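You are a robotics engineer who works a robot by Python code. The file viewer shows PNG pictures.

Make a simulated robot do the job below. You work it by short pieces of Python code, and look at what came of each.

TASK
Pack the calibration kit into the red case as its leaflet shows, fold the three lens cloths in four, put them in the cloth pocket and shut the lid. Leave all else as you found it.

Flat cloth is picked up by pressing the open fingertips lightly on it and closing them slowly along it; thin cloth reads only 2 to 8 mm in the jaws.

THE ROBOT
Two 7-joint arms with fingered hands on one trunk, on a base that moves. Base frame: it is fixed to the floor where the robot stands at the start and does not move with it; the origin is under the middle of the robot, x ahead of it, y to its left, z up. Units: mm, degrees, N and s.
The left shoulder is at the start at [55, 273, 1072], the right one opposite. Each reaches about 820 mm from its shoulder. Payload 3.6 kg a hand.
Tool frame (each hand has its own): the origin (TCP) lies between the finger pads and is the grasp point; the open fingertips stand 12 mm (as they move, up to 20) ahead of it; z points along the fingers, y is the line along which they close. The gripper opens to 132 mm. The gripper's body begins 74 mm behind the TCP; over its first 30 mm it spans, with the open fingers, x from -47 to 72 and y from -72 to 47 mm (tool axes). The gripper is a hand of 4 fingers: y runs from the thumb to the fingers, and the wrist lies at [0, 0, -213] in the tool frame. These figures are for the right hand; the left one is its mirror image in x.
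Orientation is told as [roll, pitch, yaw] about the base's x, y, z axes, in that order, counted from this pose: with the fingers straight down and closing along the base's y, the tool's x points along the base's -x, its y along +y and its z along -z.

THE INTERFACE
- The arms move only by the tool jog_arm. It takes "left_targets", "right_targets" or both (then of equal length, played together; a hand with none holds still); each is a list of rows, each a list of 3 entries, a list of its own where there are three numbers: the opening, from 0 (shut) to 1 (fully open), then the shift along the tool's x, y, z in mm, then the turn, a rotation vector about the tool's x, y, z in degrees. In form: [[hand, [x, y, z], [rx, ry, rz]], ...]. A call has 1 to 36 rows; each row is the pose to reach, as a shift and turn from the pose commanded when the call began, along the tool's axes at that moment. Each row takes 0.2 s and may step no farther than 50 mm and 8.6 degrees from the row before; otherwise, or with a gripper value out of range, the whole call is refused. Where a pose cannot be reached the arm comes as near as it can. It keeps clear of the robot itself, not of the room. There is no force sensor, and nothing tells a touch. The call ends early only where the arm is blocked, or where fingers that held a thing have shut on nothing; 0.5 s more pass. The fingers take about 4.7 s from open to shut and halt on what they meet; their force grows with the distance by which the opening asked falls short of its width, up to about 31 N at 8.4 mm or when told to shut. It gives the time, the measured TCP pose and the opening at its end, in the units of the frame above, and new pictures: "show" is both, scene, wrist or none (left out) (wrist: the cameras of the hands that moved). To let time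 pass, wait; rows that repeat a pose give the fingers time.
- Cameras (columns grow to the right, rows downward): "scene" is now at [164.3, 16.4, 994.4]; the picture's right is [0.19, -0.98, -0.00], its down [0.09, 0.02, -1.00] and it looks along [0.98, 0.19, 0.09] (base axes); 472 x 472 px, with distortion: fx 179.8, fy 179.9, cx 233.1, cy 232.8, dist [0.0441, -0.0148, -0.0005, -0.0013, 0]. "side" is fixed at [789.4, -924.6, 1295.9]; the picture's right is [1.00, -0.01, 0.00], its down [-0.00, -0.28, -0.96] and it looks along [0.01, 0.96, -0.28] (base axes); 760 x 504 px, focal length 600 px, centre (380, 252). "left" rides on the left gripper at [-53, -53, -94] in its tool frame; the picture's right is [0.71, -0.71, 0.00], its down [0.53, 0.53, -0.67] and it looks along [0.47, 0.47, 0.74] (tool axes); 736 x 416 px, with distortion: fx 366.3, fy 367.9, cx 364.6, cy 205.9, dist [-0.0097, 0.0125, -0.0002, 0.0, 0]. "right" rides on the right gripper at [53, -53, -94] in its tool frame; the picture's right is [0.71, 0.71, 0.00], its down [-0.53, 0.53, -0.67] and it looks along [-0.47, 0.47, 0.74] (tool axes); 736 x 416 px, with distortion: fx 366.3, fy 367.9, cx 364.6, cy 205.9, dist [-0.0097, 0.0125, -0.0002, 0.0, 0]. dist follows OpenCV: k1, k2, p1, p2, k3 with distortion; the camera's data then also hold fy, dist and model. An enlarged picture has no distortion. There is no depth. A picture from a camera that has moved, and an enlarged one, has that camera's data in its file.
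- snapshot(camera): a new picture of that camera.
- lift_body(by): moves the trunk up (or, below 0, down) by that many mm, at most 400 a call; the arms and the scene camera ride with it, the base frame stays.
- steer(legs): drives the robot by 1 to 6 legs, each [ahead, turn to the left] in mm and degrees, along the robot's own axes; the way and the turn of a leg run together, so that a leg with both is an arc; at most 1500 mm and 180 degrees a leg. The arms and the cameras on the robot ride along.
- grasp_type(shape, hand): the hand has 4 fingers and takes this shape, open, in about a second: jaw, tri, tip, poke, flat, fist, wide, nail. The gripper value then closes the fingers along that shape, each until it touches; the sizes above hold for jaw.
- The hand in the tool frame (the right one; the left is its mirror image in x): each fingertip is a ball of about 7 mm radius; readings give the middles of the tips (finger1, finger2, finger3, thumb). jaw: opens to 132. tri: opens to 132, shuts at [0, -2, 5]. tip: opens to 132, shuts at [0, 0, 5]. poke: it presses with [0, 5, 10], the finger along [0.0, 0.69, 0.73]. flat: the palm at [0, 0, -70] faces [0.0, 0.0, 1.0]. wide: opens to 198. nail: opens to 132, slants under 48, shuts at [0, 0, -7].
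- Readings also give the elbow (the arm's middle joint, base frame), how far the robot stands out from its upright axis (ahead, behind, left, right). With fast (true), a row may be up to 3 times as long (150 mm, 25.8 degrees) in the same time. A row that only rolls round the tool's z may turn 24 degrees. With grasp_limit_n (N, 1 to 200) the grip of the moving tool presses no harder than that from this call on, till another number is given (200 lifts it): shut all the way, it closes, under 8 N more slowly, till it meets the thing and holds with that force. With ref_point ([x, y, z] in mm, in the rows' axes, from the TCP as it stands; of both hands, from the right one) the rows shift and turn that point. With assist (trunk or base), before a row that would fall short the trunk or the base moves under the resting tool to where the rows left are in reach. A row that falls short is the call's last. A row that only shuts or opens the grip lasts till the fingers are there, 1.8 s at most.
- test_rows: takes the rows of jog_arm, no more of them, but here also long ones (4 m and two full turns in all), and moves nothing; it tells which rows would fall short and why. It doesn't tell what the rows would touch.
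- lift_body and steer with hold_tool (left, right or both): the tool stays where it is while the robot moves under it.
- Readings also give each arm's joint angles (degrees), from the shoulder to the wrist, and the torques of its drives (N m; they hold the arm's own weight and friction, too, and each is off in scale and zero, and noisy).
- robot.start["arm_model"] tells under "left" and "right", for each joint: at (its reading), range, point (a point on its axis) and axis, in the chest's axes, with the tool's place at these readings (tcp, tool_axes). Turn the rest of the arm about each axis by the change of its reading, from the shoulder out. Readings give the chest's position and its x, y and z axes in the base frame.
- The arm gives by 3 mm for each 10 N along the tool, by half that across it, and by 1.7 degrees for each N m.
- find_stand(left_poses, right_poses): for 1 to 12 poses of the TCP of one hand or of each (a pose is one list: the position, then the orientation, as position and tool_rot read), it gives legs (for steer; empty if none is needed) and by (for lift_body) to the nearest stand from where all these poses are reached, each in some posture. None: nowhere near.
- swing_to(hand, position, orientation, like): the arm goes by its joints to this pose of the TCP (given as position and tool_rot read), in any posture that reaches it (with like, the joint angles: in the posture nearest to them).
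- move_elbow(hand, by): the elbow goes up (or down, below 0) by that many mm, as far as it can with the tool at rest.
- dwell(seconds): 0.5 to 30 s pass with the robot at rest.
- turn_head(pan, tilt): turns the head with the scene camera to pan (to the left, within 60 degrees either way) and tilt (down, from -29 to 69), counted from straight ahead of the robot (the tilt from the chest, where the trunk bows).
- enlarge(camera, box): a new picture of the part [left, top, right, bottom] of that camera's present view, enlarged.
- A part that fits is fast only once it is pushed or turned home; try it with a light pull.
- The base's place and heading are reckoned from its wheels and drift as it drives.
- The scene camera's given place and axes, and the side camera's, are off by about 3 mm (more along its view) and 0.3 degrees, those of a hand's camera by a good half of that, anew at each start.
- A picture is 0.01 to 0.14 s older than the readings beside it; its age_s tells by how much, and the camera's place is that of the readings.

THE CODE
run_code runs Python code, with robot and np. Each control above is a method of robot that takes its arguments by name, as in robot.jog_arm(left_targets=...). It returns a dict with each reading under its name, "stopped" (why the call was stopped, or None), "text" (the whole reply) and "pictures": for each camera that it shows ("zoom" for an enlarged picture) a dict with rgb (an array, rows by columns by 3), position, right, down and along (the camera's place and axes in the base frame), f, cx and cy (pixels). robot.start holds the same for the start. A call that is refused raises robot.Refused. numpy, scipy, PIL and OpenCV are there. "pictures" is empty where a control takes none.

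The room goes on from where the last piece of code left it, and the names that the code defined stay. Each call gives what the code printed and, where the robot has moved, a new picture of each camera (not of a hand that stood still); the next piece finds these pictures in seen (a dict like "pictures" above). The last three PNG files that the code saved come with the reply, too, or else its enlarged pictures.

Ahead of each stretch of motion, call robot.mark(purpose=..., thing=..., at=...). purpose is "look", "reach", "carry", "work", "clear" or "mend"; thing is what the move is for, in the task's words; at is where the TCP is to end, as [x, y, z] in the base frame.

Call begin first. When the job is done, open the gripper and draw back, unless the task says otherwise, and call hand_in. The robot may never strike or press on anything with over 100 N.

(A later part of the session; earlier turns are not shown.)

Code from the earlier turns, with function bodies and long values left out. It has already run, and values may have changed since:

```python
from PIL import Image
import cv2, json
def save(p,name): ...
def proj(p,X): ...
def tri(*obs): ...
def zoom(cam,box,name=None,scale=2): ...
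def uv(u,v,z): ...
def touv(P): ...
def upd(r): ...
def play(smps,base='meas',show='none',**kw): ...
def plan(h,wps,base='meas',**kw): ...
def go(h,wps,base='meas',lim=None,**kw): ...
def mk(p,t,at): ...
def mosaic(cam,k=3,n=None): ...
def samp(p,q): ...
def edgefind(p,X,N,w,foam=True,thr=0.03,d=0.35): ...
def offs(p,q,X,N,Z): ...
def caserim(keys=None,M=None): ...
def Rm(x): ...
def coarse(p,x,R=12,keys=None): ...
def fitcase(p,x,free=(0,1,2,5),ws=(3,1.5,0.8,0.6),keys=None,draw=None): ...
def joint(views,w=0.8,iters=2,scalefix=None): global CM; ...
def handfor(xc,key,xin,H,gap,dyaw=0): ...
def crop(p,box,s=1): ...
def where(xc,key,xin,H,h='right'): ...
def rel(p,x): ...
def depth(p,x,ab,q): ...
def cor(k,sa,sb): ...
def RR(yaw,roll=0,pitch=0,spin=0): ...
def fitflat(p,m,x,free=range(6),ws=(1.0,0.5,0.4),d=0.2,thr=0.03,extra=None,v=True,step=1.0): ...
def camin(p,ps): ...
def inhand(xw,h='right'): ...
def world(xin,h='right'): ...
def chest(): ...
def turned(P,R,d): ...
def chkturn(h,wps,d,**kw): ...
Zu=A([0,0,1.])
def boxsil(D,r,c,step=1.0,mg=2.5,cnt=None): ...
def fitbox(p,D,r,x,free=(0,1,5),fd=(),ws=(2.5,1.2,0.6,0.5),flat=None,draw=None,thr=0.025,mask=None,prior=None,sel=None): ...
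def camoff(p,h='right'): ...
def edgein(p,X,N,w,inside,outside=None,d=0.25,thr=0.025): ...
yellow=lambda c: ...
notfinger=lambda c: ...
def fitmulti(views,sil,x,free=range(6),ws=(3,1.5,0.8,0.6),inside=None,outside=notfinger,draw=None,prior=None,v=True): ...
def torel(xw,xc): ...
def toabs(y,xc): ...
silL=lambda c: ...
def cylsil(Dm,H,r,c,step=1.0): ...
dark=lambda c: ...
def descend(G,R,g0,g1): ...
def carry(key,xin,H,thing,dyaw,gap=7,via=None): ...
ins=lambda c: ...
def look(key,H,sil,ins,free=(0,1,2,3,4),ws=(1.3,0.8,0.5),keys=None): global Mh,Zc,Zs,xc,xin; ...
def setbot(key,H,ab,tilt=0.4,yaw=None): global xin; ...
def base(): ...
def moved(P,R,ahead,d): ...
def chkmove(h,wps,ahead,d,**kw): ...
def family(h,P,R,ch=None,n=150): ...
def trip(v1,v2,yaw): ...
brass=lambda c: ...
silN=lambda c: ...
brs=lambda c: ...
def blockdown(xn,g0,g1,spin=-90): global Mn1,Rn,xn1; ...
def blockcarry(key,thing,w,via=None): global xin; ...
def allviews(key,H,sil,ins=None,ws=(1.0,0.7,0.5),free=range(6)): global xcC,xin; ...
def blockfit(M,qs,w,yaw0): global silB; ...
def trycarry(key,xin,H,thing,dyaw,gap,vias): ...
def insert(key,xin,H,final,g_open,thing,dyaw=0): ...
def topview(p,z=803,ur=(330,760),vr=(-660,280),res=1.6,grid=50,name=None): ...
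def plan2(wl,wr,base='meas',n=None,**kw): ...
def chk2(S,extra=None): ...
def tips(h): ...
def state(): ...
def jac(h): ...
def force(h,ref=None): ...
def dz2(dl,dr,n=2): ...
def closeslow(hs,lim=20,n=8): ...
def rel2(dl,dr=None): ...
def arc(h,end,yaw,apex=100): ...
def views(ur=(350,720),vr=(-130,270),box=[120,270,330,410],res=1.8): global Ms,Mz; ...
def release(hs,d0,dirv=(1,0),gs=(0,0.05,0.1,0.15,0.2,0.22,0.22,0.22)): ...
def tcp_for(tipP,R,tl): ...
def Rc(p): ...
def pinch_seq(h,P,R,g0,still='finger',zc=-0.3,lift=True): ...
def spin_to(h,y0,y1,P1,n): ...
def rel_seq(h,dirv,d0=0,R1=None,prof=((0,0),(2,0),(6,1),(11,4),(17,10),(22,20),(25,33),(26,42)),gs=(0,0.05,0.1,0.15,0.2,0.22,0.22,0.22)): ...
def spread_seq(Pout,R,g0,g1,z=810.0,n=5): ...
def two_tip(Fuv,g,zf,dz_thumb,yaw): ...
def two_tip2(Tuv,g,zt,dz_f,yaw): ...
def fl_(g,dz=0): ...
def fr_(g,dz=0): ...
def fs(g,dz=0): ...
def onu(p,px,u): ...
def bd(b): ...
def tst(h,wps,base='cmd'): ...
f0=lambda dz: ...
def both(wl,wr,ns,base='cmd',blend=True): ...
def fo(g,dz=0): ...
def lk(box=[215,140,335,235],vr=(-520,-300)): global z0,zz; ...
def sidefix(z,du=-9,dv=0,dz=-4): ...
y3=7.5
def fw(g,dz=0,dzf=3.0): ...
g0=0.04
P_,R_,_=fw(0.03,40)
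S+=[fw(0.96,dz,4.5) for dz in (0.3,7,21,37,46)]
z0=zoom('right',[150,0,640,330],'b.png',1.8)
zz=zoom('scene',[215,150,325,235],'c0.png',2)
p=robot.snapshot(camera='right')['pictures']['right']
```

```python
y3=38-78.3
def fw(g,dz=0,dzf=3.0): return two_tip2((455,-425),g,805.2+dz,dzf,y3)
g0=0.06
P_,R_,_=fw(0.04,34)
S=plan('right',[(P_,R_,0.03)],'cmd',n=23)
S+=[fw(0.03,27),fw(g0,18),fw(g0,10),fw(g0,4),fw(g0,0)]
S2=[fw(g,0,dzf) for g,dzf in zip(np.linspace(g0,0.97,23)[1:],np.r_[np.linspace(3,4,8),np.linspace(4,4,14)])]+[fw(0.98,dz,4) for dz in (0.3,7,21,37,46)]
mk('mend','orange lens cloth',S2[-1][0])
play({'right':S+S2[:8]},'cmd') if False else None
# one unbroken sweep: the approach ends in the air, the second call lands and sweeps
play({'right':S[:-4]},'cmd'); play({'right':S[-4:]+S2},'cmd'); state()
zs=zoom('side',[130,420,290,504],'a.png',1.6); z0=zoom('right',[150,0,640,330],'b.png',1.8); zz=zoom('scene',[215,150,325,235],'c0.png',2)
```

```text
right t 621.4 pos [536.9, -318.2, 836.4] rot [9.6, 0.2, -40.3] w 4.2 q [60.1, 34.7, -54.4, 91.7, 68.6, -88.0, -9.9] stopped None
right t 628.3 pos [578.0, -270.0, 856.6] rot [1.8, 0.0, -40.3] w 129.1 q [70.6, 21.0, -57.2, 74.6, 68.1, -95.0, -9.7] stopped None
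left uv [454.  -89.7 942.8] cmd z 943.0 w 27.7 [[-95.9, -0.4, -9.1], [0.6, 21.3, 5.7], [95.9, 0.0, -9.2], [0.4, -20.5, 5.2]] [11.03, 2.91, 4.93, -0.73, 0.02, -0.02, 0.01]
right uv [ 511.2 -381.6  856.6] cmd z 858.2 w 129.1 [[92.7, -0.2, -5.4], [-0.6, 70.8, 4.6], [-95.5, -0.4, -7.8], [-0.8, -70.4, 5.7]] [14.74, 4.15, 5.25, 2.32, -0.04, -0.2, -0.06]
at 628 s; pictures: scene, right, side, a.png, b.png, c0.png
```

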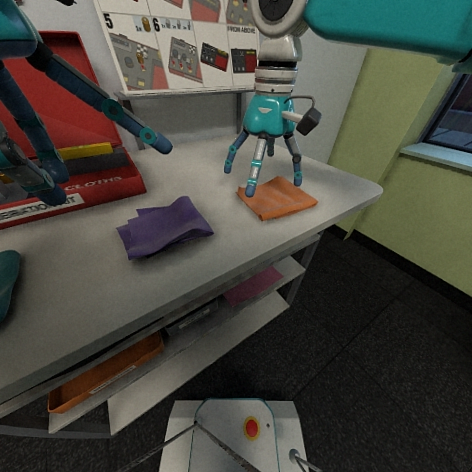

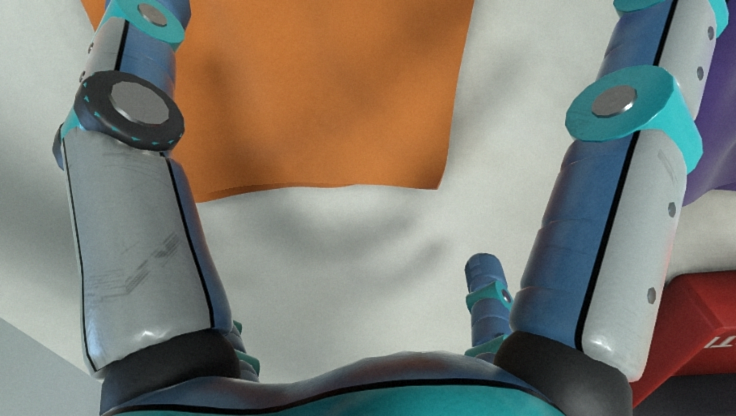

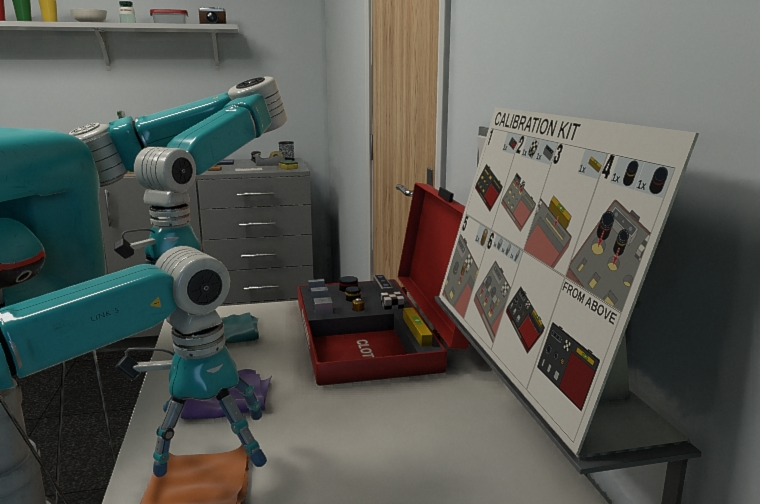

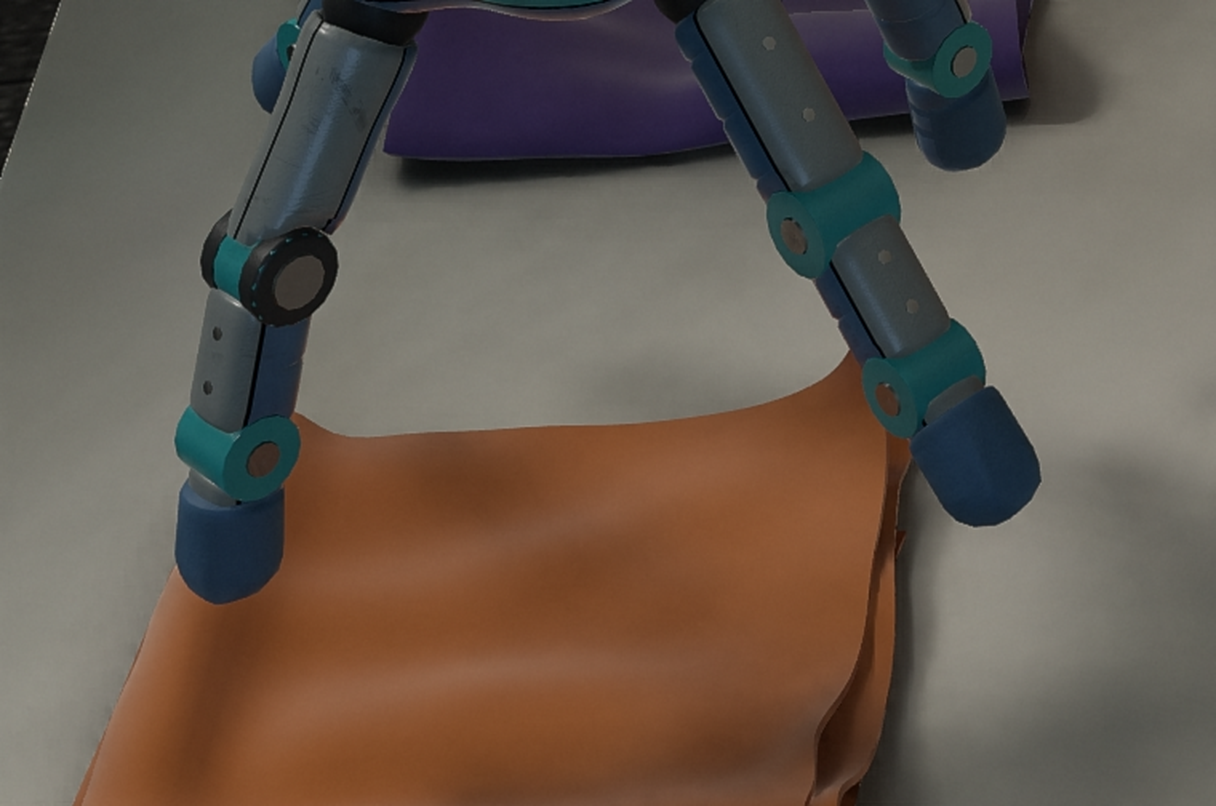

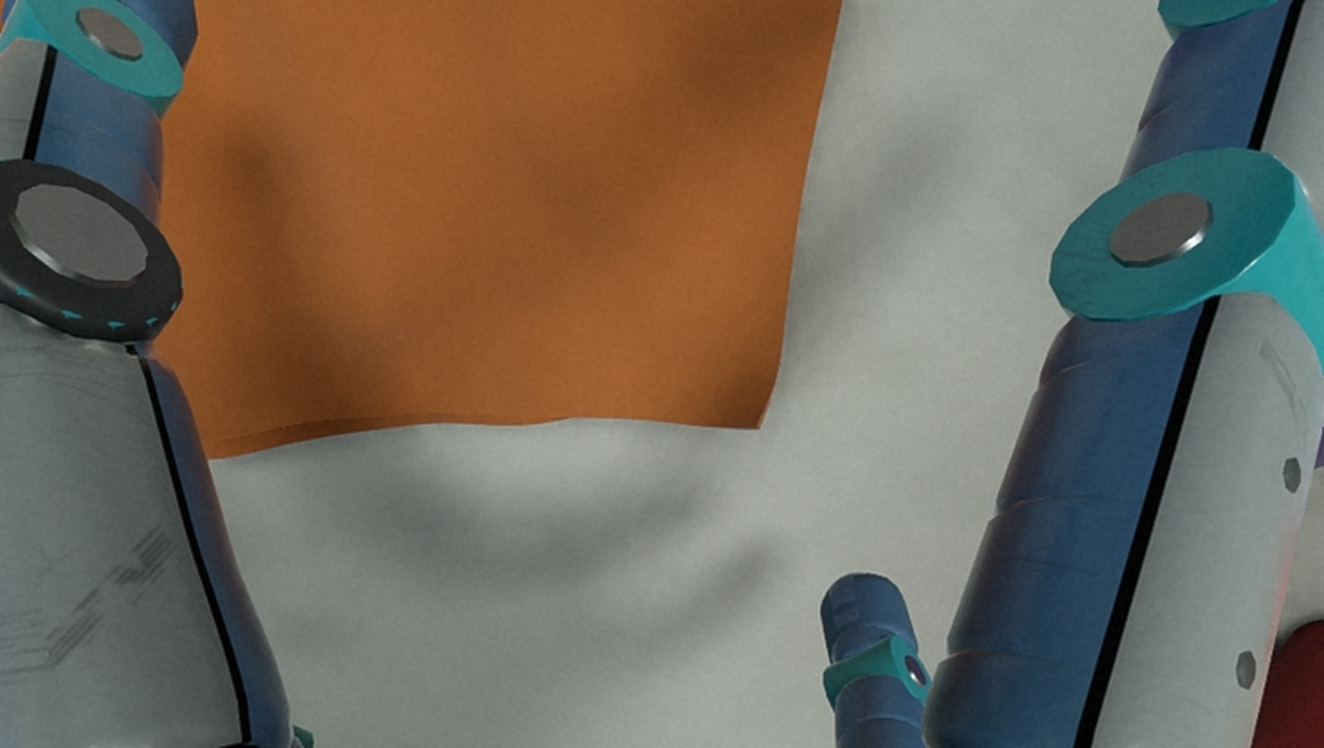

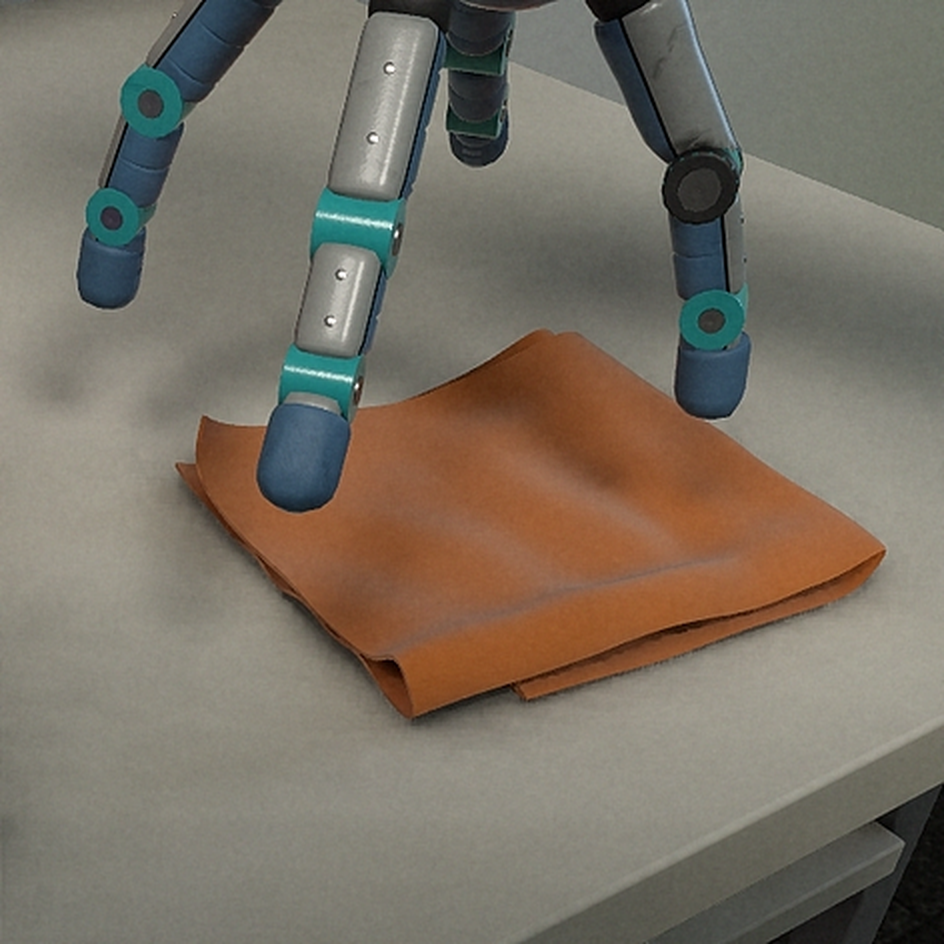

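```python
p=robot.snapshot(camera='left')['pictures']['left']
ps=robot.snapshot(camera='scene')['pictures']['scene']
zs=zoom('side',[160,290,330,430],'b.png',1.5)
Image.fromarray(np.hstack([topview(p,z=808,ur=(410,700),vr=(-270,200),res=1.7,grid=25),topview(mosaic('scene',2),z=808,ur=(410,700),vr=(-270,200),res=1.7,grid=25)])).save('a.png')
zt=zoom('scene',[0,230,60,340],'c0.png',1.5)
```

```text
at 628 s; pictures: b.png, a.png, c0.png
```

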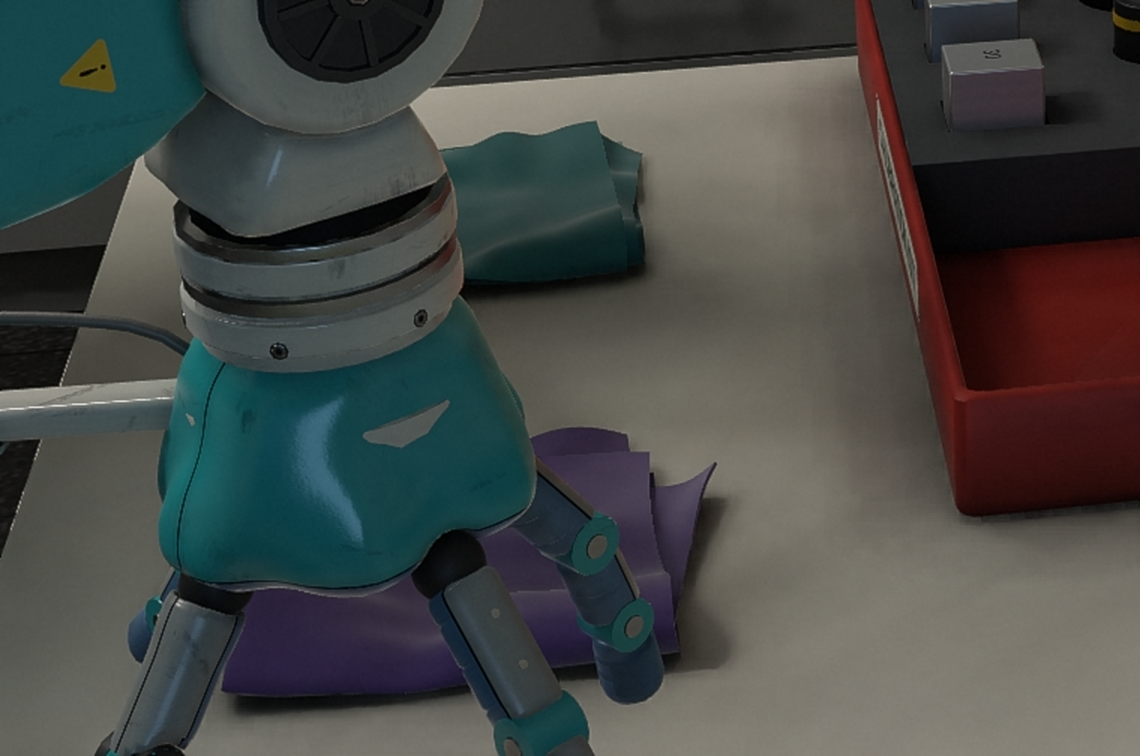

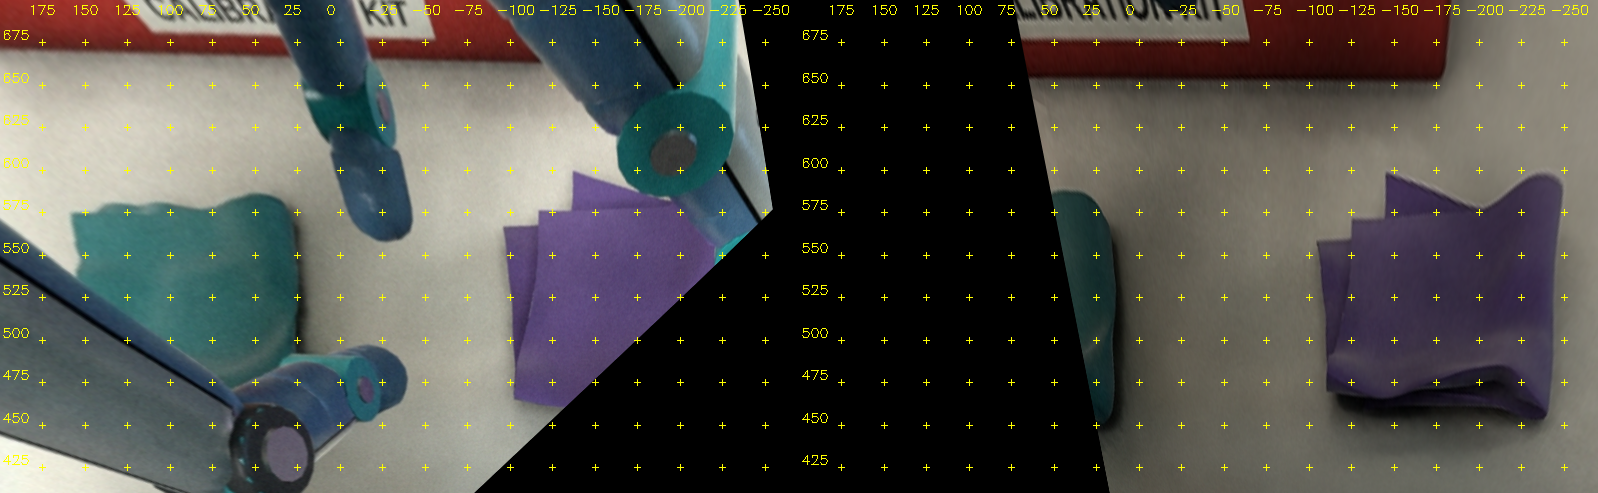

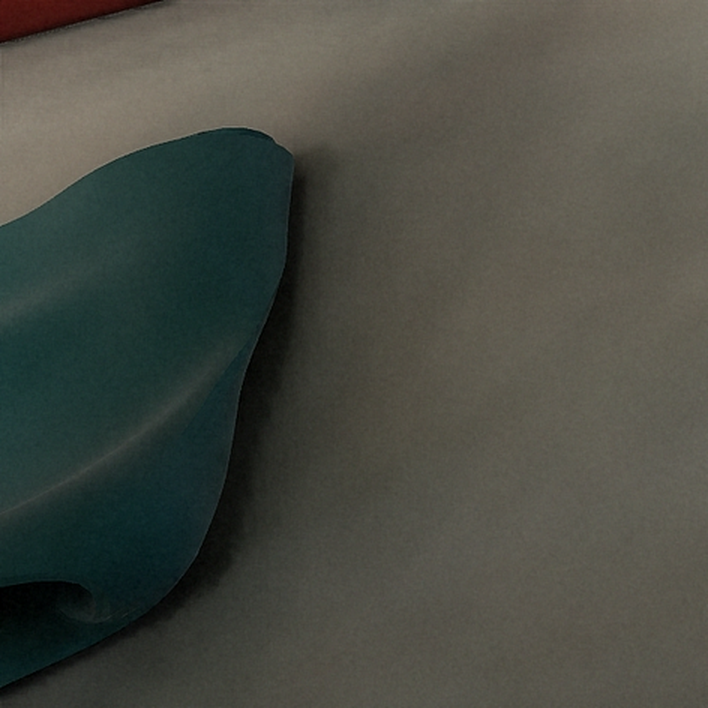

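```python
yp=-168.3; g0=0.22; Rp=RR(yp,-1.0); Pp=uv(518,31.5,811.0)
S=plan('left',[(uv(505,5,895),RR(-140),0.21),(Pp+Zu*34,Rp,0.21)],'cmd',v=36,blend=30); print(len(S))
ex=[(Pp,Rp,g0),(Pp+Zu*170,Rp,0),(uv(700,10,985),Rp,0),(uv(760,-5,930),Rp,0),(uv(760,-100,851),Rp,0)]
if chk2({'left':S},{'left':ex}):
    mk('reach','teal lens cloth',Pp)
    play({'left':S},'cmd'); state()
    p=robot.snapshot(camera='left')['pictures']['left']
    im=topview(p,z=808,ur=(440,610),vr=(-40,130),res=4.5,grid=20)
    for t in tips('left'):
        t=touv(t); cv2.circle(im,(int((130-t[1])*4.5),int((610-t[0])*4.5)),31,(0,255,0),1)
    Image.fromarray(im).save('a.png'); zs=zoom('side',[160,270,330,400],'b.png',1.3)
```

```text
14
['left hand would fall short: row 17, 18, 19 (row 17: joint 6, 7 at its end (1 is at the shoulder); short by 123.0 mm and 0.0 degrees; another posture of the arm reaches the last pose; with assist the robot looks for a place from which the rows are in reach)']
at 628 s; pictures: scene, side
```

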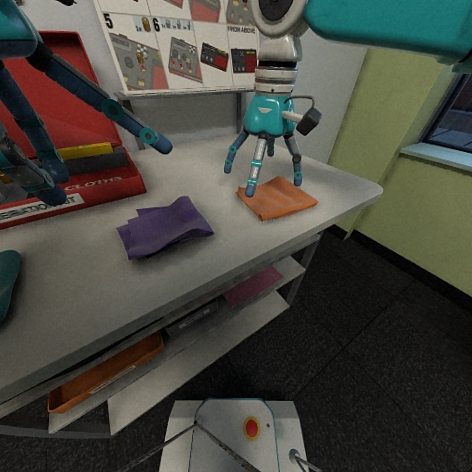

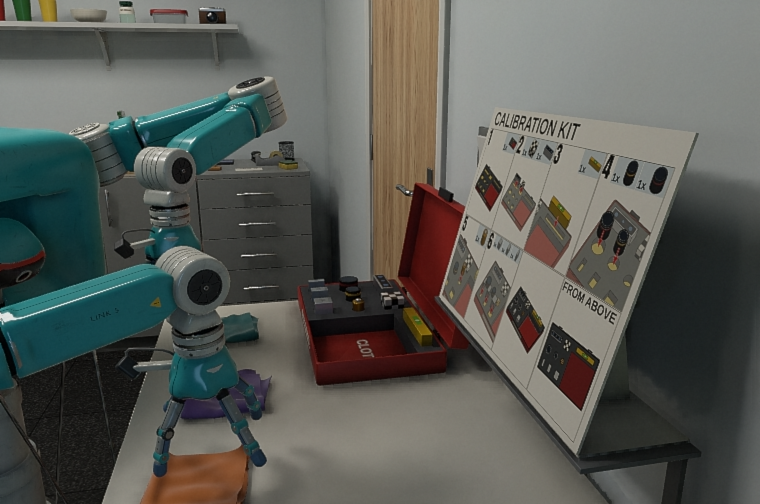

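```python
yp=11.7; g0=0.22; Rp=RR(yp,1.0); Pp=uv(518,31.5,811.0)
S=plan('left',[(uv(505,5,895),RR(-18),0.21),(Pp+Zu*34,Rp,0.21)],'cmd',v=36,blend=30); print(len(S))
ex=[(Pp,Rp,g0),(Pp+Zu*170,Rp,0),(uv(700,10,985),Rp,0),(uv(760,-5,930),Rp,0),(uv(760,-100,851),Rp,0)]
if chk2({'left':S},{'left':ex}):
    mk('reach','teal lens cloth',Pp)
    play({'left':S},'cmd'); state()
    p=robot.snapshot(camera='left')['pictures']['left']
    im=topview(p,z=808,ur=(440,610),vr=(-40,130),res=4.5,grid=20)
    for t in tips('left'):
        t=touv(t); cv2.circle(im,(int((130-t[1])*4.5),int((610-t[0])*4.5)),31,(0,255,0),1)
    Image.fromarray(im).save('a.png'); zs=zoom('side',[160,270,330,400],'b.png',1.3)
```

```text
15
['every row is in reach']
left t 631.7 pos [501.0, 135.4, 845.0] rot [1.2, 0.0, 11.9] w 27.7 q [81.5, 79.0, -100.7, 140.0, -105.0, 65.4, 22.6] stopped None
left uv [518.  31. 845.] cmd z 845.0 w 27.7 [[-95.9, -0.4, -9.1], [0.6, 21.3, 5.7], [95.9, 0.0, -9.2], [0.4, -20.5, 5.2]] [8.39, 3.05, 4.53, 0.4, 0.05, 0.01, 0.07]
right uv [ 511.3 -381.9  856.1] cmd z 858.2 w 129.4 [[92.7, -0.2, -5.4], [-0.6, 70.8, 4.6], [-95.5, -0.4, -7.8], [-0.8, -70.4, 5.7]] [14.26, 3.66, 4.93, 2.2, -0.11, -0.12, -0.08]
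at 632 s; pictures: scene, left, side, a.png, b.png
```

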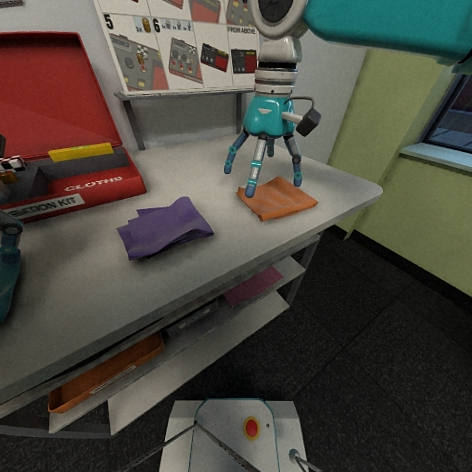

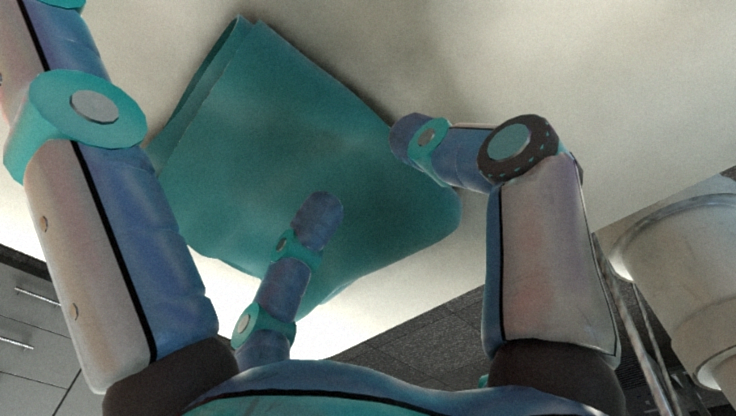

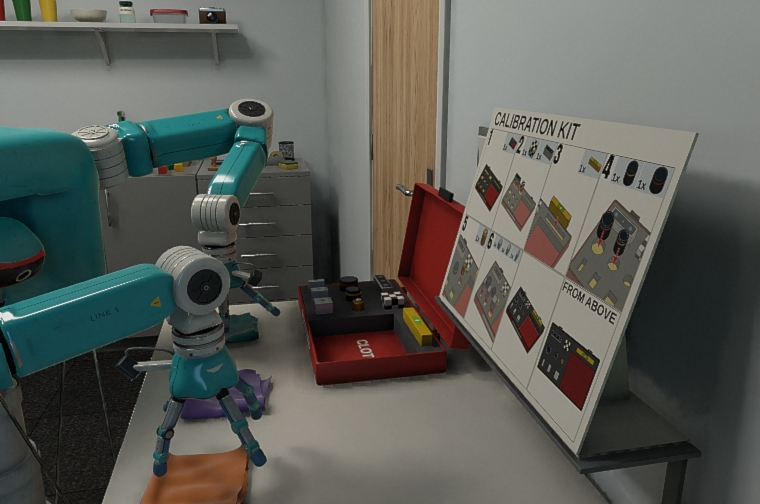

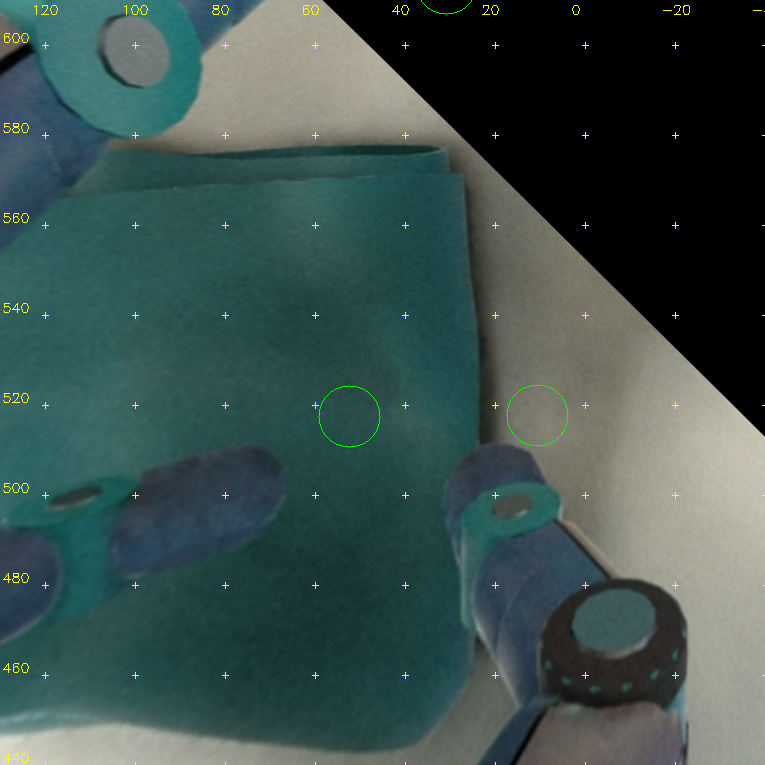

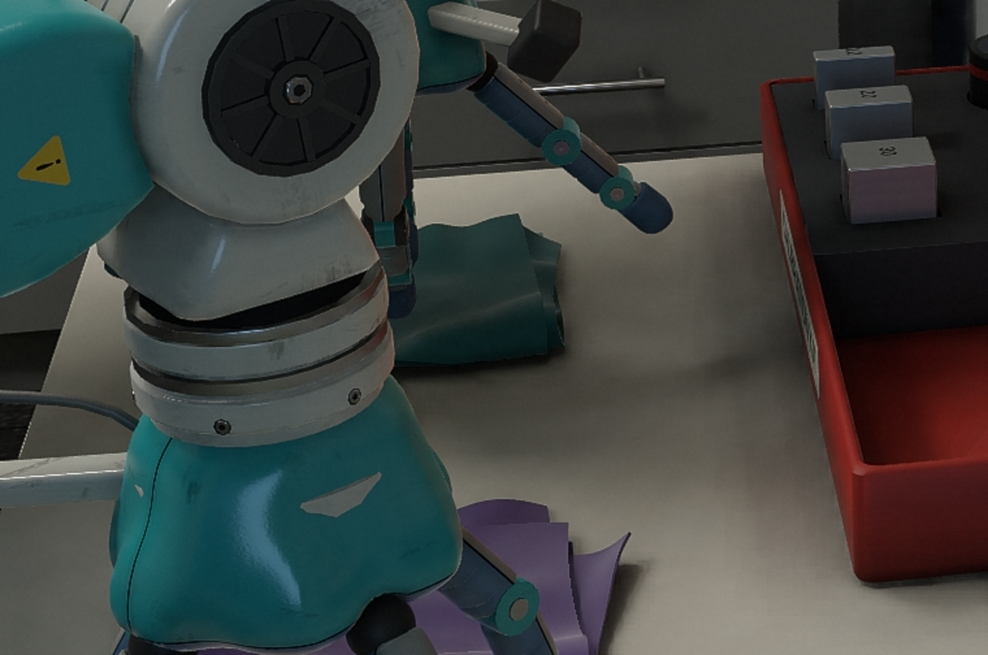

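```python
Pp=uv(516,31.5,811.0)
S=[(Pp+Zu*dz,Rp,g) for dz,g in ((28,0.21),(17,0.22),(8,0.22),(2,0.22),(0,0.22))]
play({'left':S},'cmd'); state()
S=[(Pp,Rp,float(g)) for g in np.arange(0.19,0.0,-0.03)]+[(Pp,Rp,0.0)]
play({'left':S},'cmd',grasp_limit_n=14); state()
z0=zoom('left',[120,0,600,380],'b.png',1.5)
```

```text
left t 633.1 pos [499.2, 136.0, 813.3] rot [1.5, -0.1, 11.8] w 30.8 q [76.9, 75.7, -102.0, 137.6, -110.9, 64.0, 24.6] stopped None
left uv [516.4  31.9 813.3] cmd z 811.0 w 30.8 [[-95.9, -0.4, -9.1], [-0.8, 20.3, 3.4], [95.9, 0.0, -9.2], [-0.1, -21.6, 4.9]] [7.72, 2.59, 3.39, 0.23, -0.13, -0.53, 0.06]
right uv [ 510.9 -381.7  856.4] cmd z 858.2 w 129.4 [[92.7, -0.2, -5.4], [-0.6, 70.8, 4.6], [-95.5, -0.4, -7.8], [-0.8, -70.4, 5.7]] [14.16, 3.22, 4.94, 2.22, -0.08, -0.16, -0.09]
left t 635.4 pos [499.2, 134.9, 811.7] rot [1.2, -0.1, 11.8] w 14.0 q [76.6, 75.7, -102.0, 137.6, -111.3, 63.6, 24.7] stopped None
left uv [516.2  30.9 811.7] cmd z 811.0 w 14.0 [[-77.0, -0.4, 3.4], [0.0, 4.5, -0.2], [80.9, 0.1, 2.3], [0.3, -8.7, 3.2]] [8.24, 4.32, 3.18, 1.0, 0.07, 0.11, 0.02]
right uv [ 511.2 -381.9  856.2] cmd z 858.2 w 129.4 [[92.7, -0.2, -5.4], [-0.6, 70.8, 4.6], [-95.5, -0.4, -7.8], [-0.8, -70.4, 5.7]] [14.37, 3.79, 5.06, 2.27, -0.05, -0.16, -0.12]
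at 635 s; pictures: scene, left, side, b.png
```

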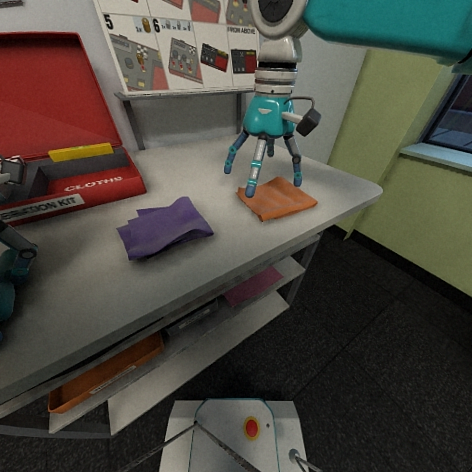

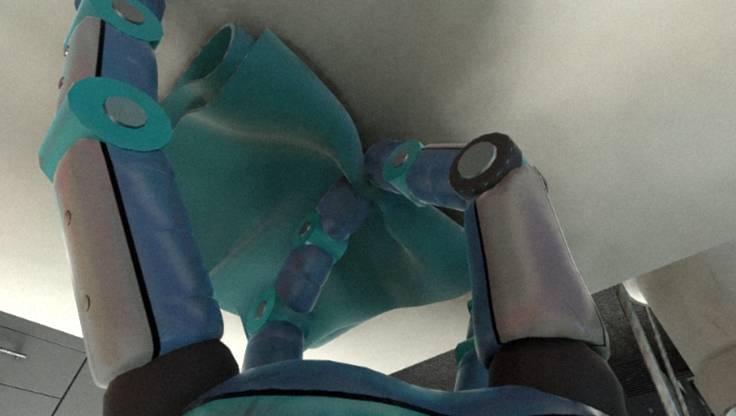

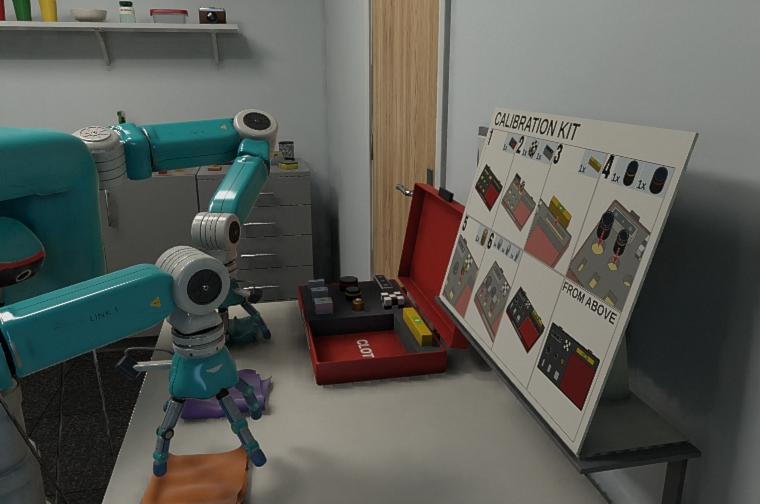

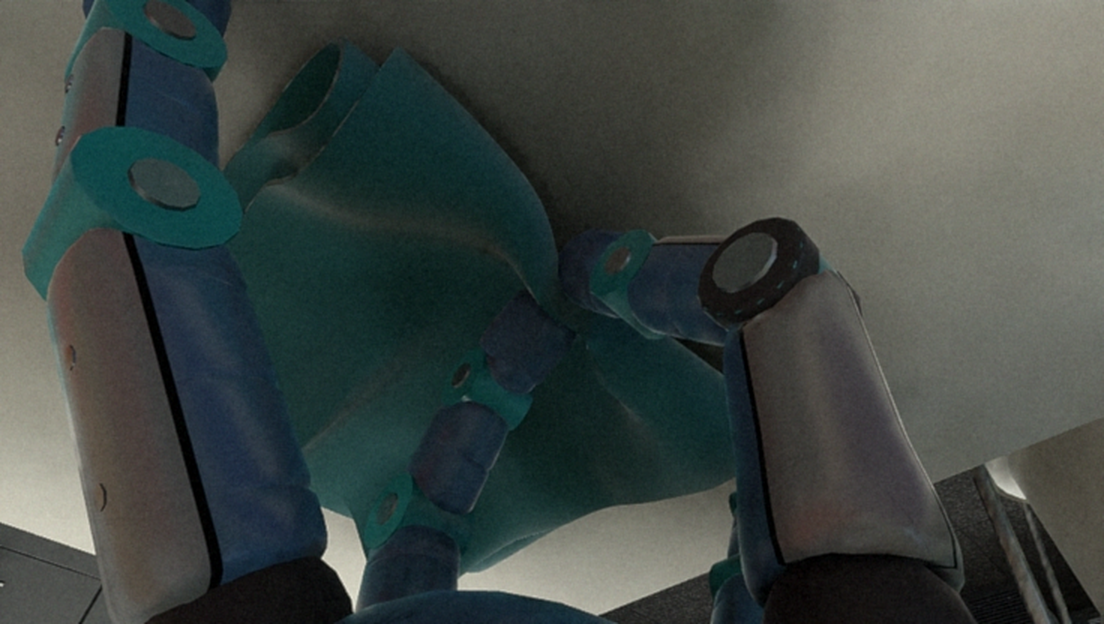

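```python
mk('look','cloth pocket',Pp)
r=upd(robot.turn_head(pan=42,tilt=32))
mk('carry','teal lens cloth',uv(757,-97,851))
S=plan('left',[(uv(518,38,835),Rp,0),(uv(522,55,875),RR(yp,0),0)],'cmd',v=18,blend=20)
play({'left':S},'cmd'); state()
z0=zoom('left',[120,0,600,380],'b.png',1.5)
```

```text
left t 638.6 pos [499.8, 159.5, 875.1] rot [0.1, -0.1, 11.8] w 12.6 q [84.5, 88.2, -99.9, 143.7, -100.3, 65.7, 16.2] stopped None
left uv [521.8  54.8 875.1] cmd z 875.0 w 12.6 [[-76.4, -0.4, 4.4], [0.6, 4.2, 0.6], [80.0, -0.3, 2.8], [0.3, -8.7, 3.2]] [7.77, 2.71, 4.1, 0.05, -0.01, -0.02, 0.05]
right uv [ 511.3 -381.8  856.2] cmd z 858.2 w 129.4 [[92.7, -0.2, -5.4], [-0.6, 70.8, 4.6], [-95.5, -0.4, -7.8], [-0.8, -70.4, 5.7]] [14.54, 3.85, 5.2, 2.69, -0.05, -0.17, -0.09]
at 639 s; pictures: scene, left, side, b.png
```

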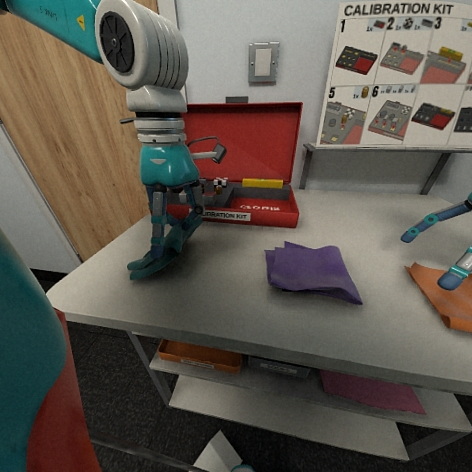

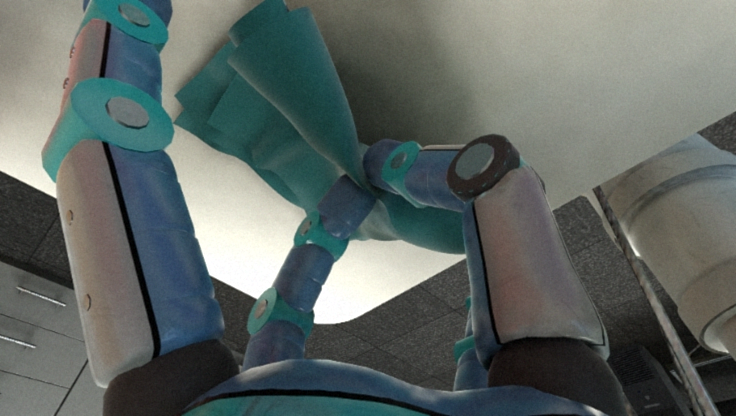

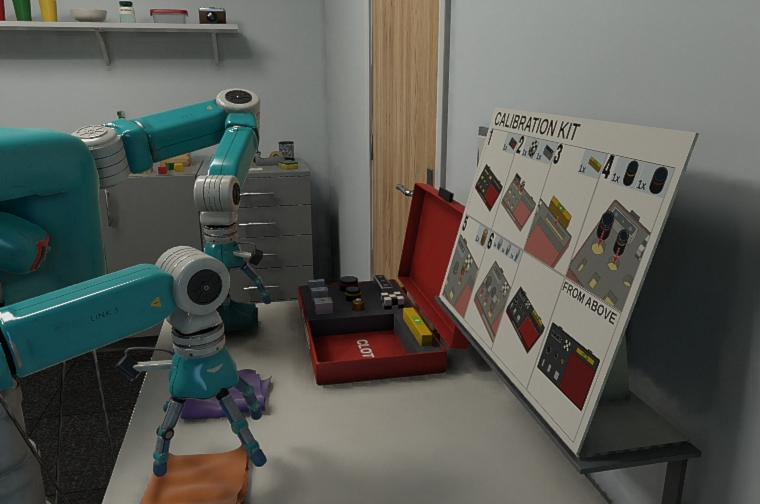

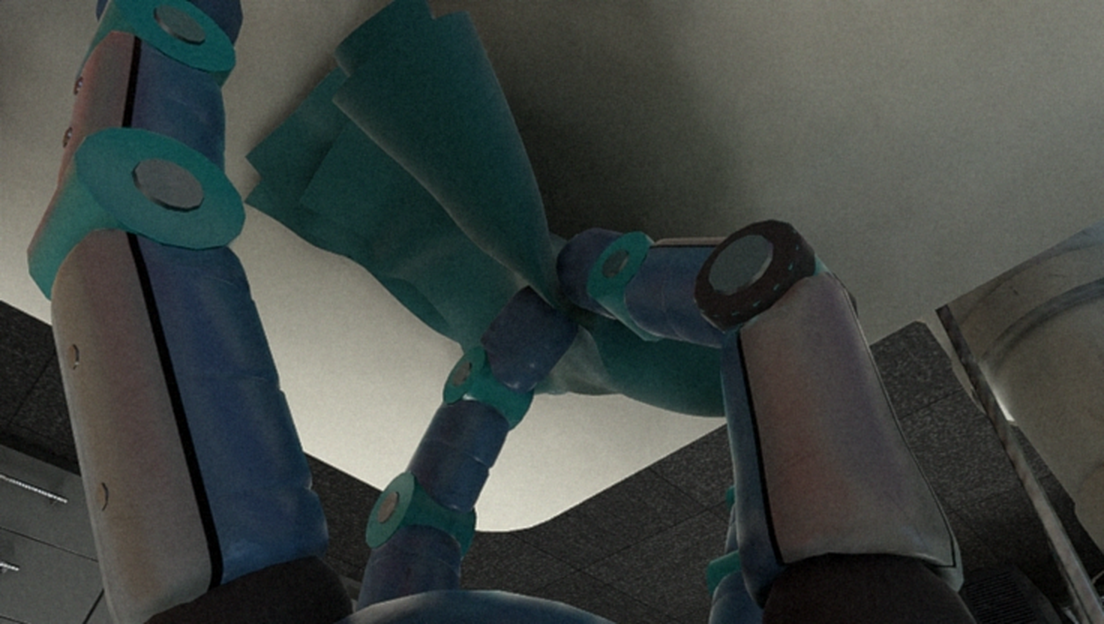

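```python
Rp=RR(yp,0)
w=[(uv(532,55,945),Rp,0),(uv(610,15,985),Rp,0),(uv(700,-8,982),Rp,0),(uv(757,-12,968),Rp,0)]
go('left',w,base='cmd',v=32,blend=50); state()
zs=zoom('side',[280,220,470,400],'b.png',1.5); zz=zoom('scene',[170,100,320,240],'a.png',2)
T=tips('left'); print([touv(t).round(1) for t in T]); print([proj(zs,t).round(0) for t in T]); print([proj(zz,t).round(0) for t in T])
```

```text
left t 641.5 pos [744.3, 141.9, 967.3] rot [0.0, 0.2, 11.8] w 12.6 q [96.4, 72.2, -97.6, 85.4, -71.9, 77.8, -28.5] stopped None
left uv [757.6 -12.  967.3] cmd z 968.0 w 12.6 [[-76.4, -0.4, 4.4], [0.6, 4.2, 0.6], [80.7, -0.5, 2.0], [0.3, -8.7, 3.2]] [13.05, 3.64, 5.66, -1.38, -0.09, -0.12, -0.01]
right uv [ 511.4 -381.6  856.2] cmd z 858.2 w 129.4 [[92.7, -0.2, -5.4], [-0.6, 70.8, 4.6], [-95.5, -0.4, -7.8], [-0.8, -70.4, 5.7]] [14.83, 4.39, 5.34, 2.11, -0.08, -0.18, -0.09]
[array([834. , -12.2, 962.6]), array([757. ,  -7.8, 966.7]), array([676.9, -12.6, 965.6]), array([757.3, -20.7, 964.1])]
[array([[641., 179.]]), array([[470., 178.]]), array([[290., 195.]]), array([[475., 192.]])]
[array([[435., 319.]]), array([[398., 331.]]), array([[376., 367.]]), array([[431., 339.]])]
at 642 s; pictures: scene, left, side, b.png, a.png
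```

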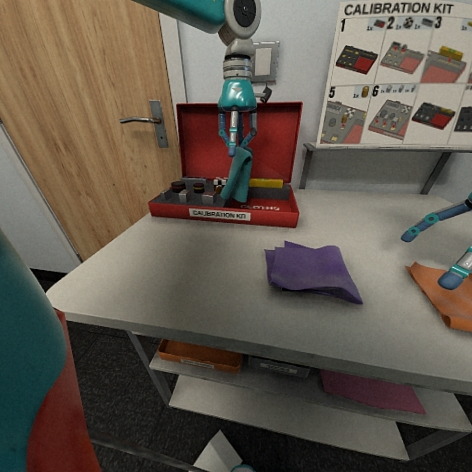

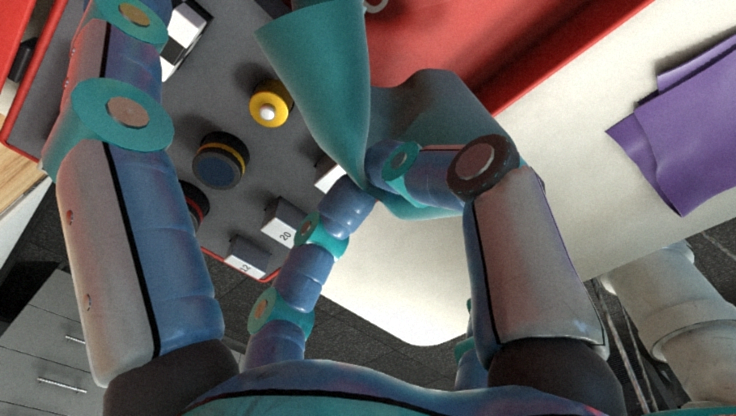

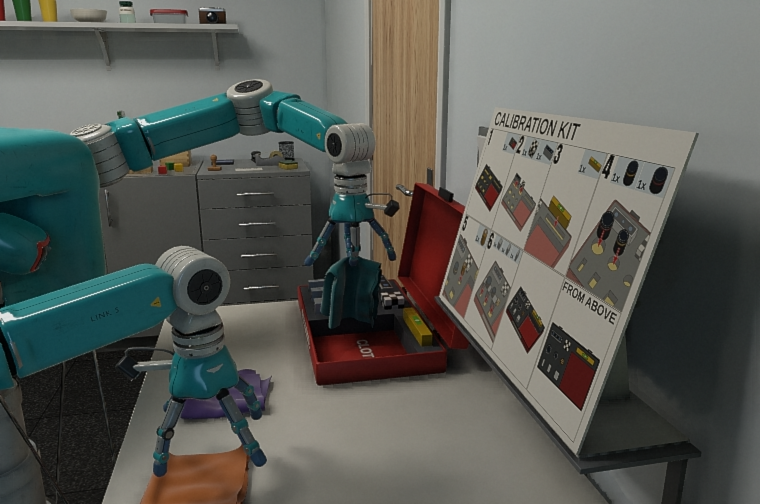

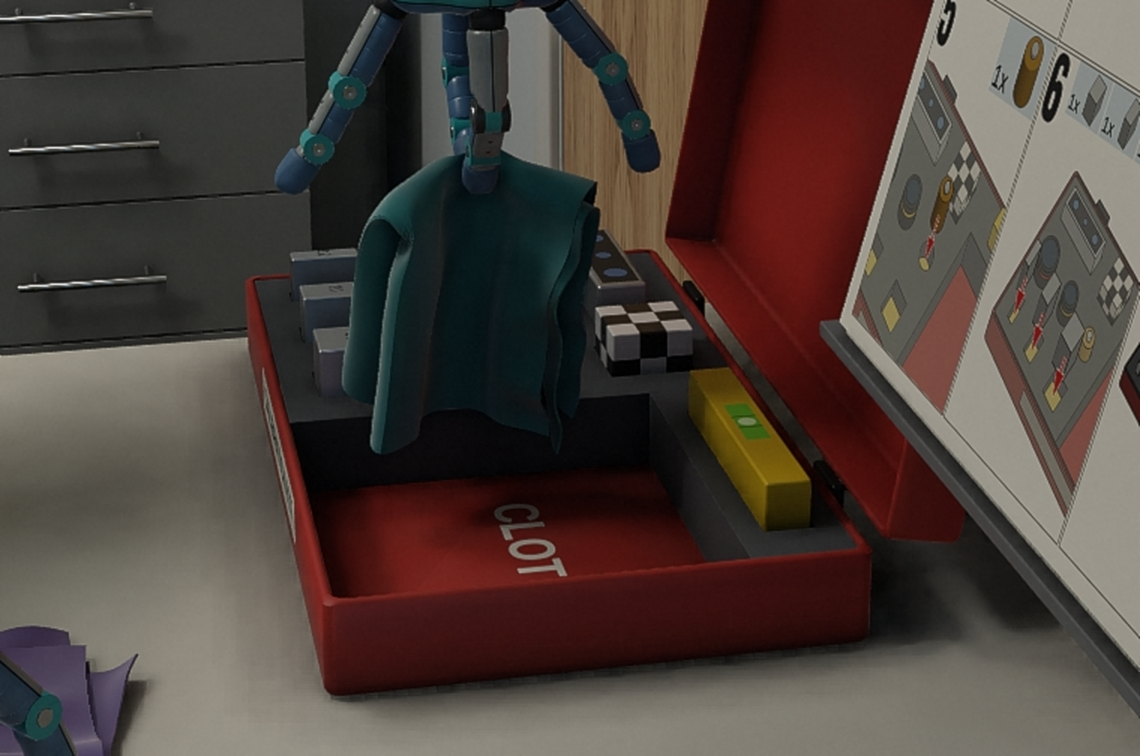

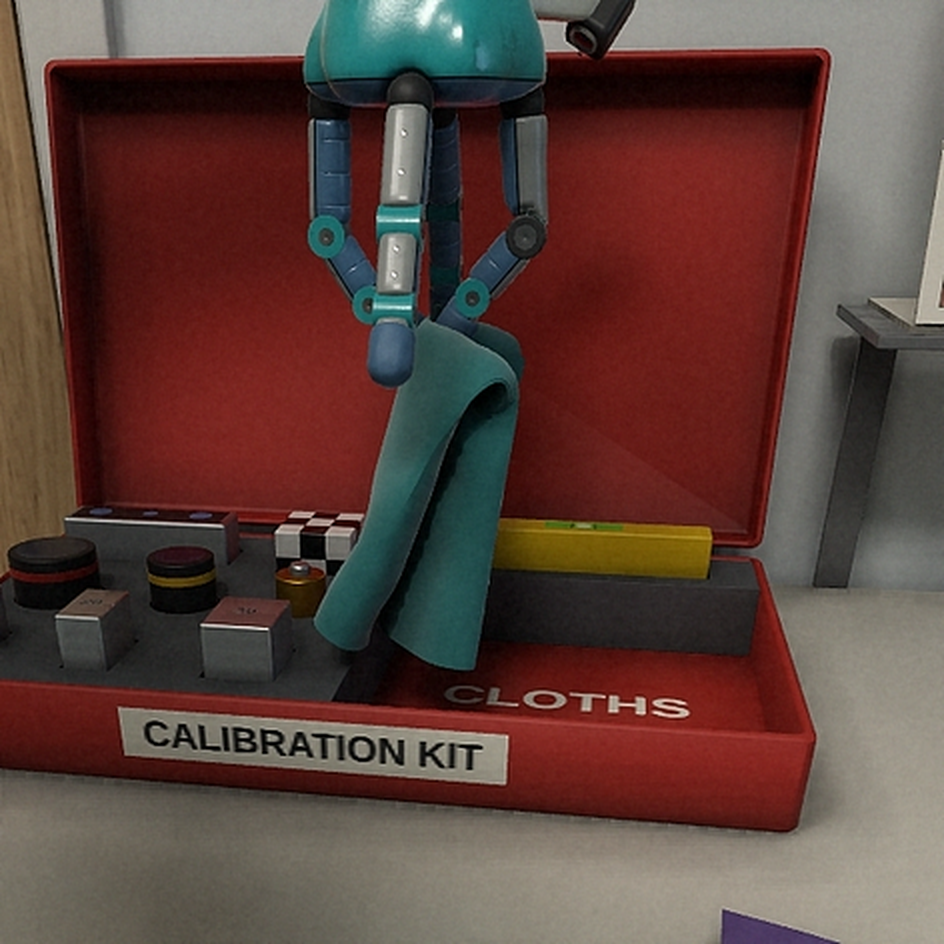

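```python
import inspect
state()
```

```text
left uv [757.6 -12.  967.3] cmd z 968.0 w 12.6 [[-76.4, -0.4, 4.4], [0.6, 4.2, 0.6], [80.7, -0.5, 2.0], [0.3, -8.7, 3.2]] [13.05, 3.64, 5.66, -1.38, -0.09, -0.12, -0.01]
right uv [ 511.4 -381.6  856.2] cmd z 858.2 w 129.4 [[92.7, -0.2, -5.4], [-0.6, 70.8, 4.6], [-95.5, -0.4, -7.8], [-0.8, -70.4, 5.7]] [14.83, 4.39, 5.34, 2.11, -0.08, -0.18, -0.09]
at 642 s; pictures: none, as the robot has not moved
```

```python
zs=zoom('side',[280,220,470,400],'a.png',1.5)
zc=zoom('scene',[150,80,340,260],'b.png',1.5)
r=robot.snapshot(camera='side'); save(r['pictures']['side'],'c.png')
```

```text
at 644 s; pictures: a.png, b.png, c.png
```

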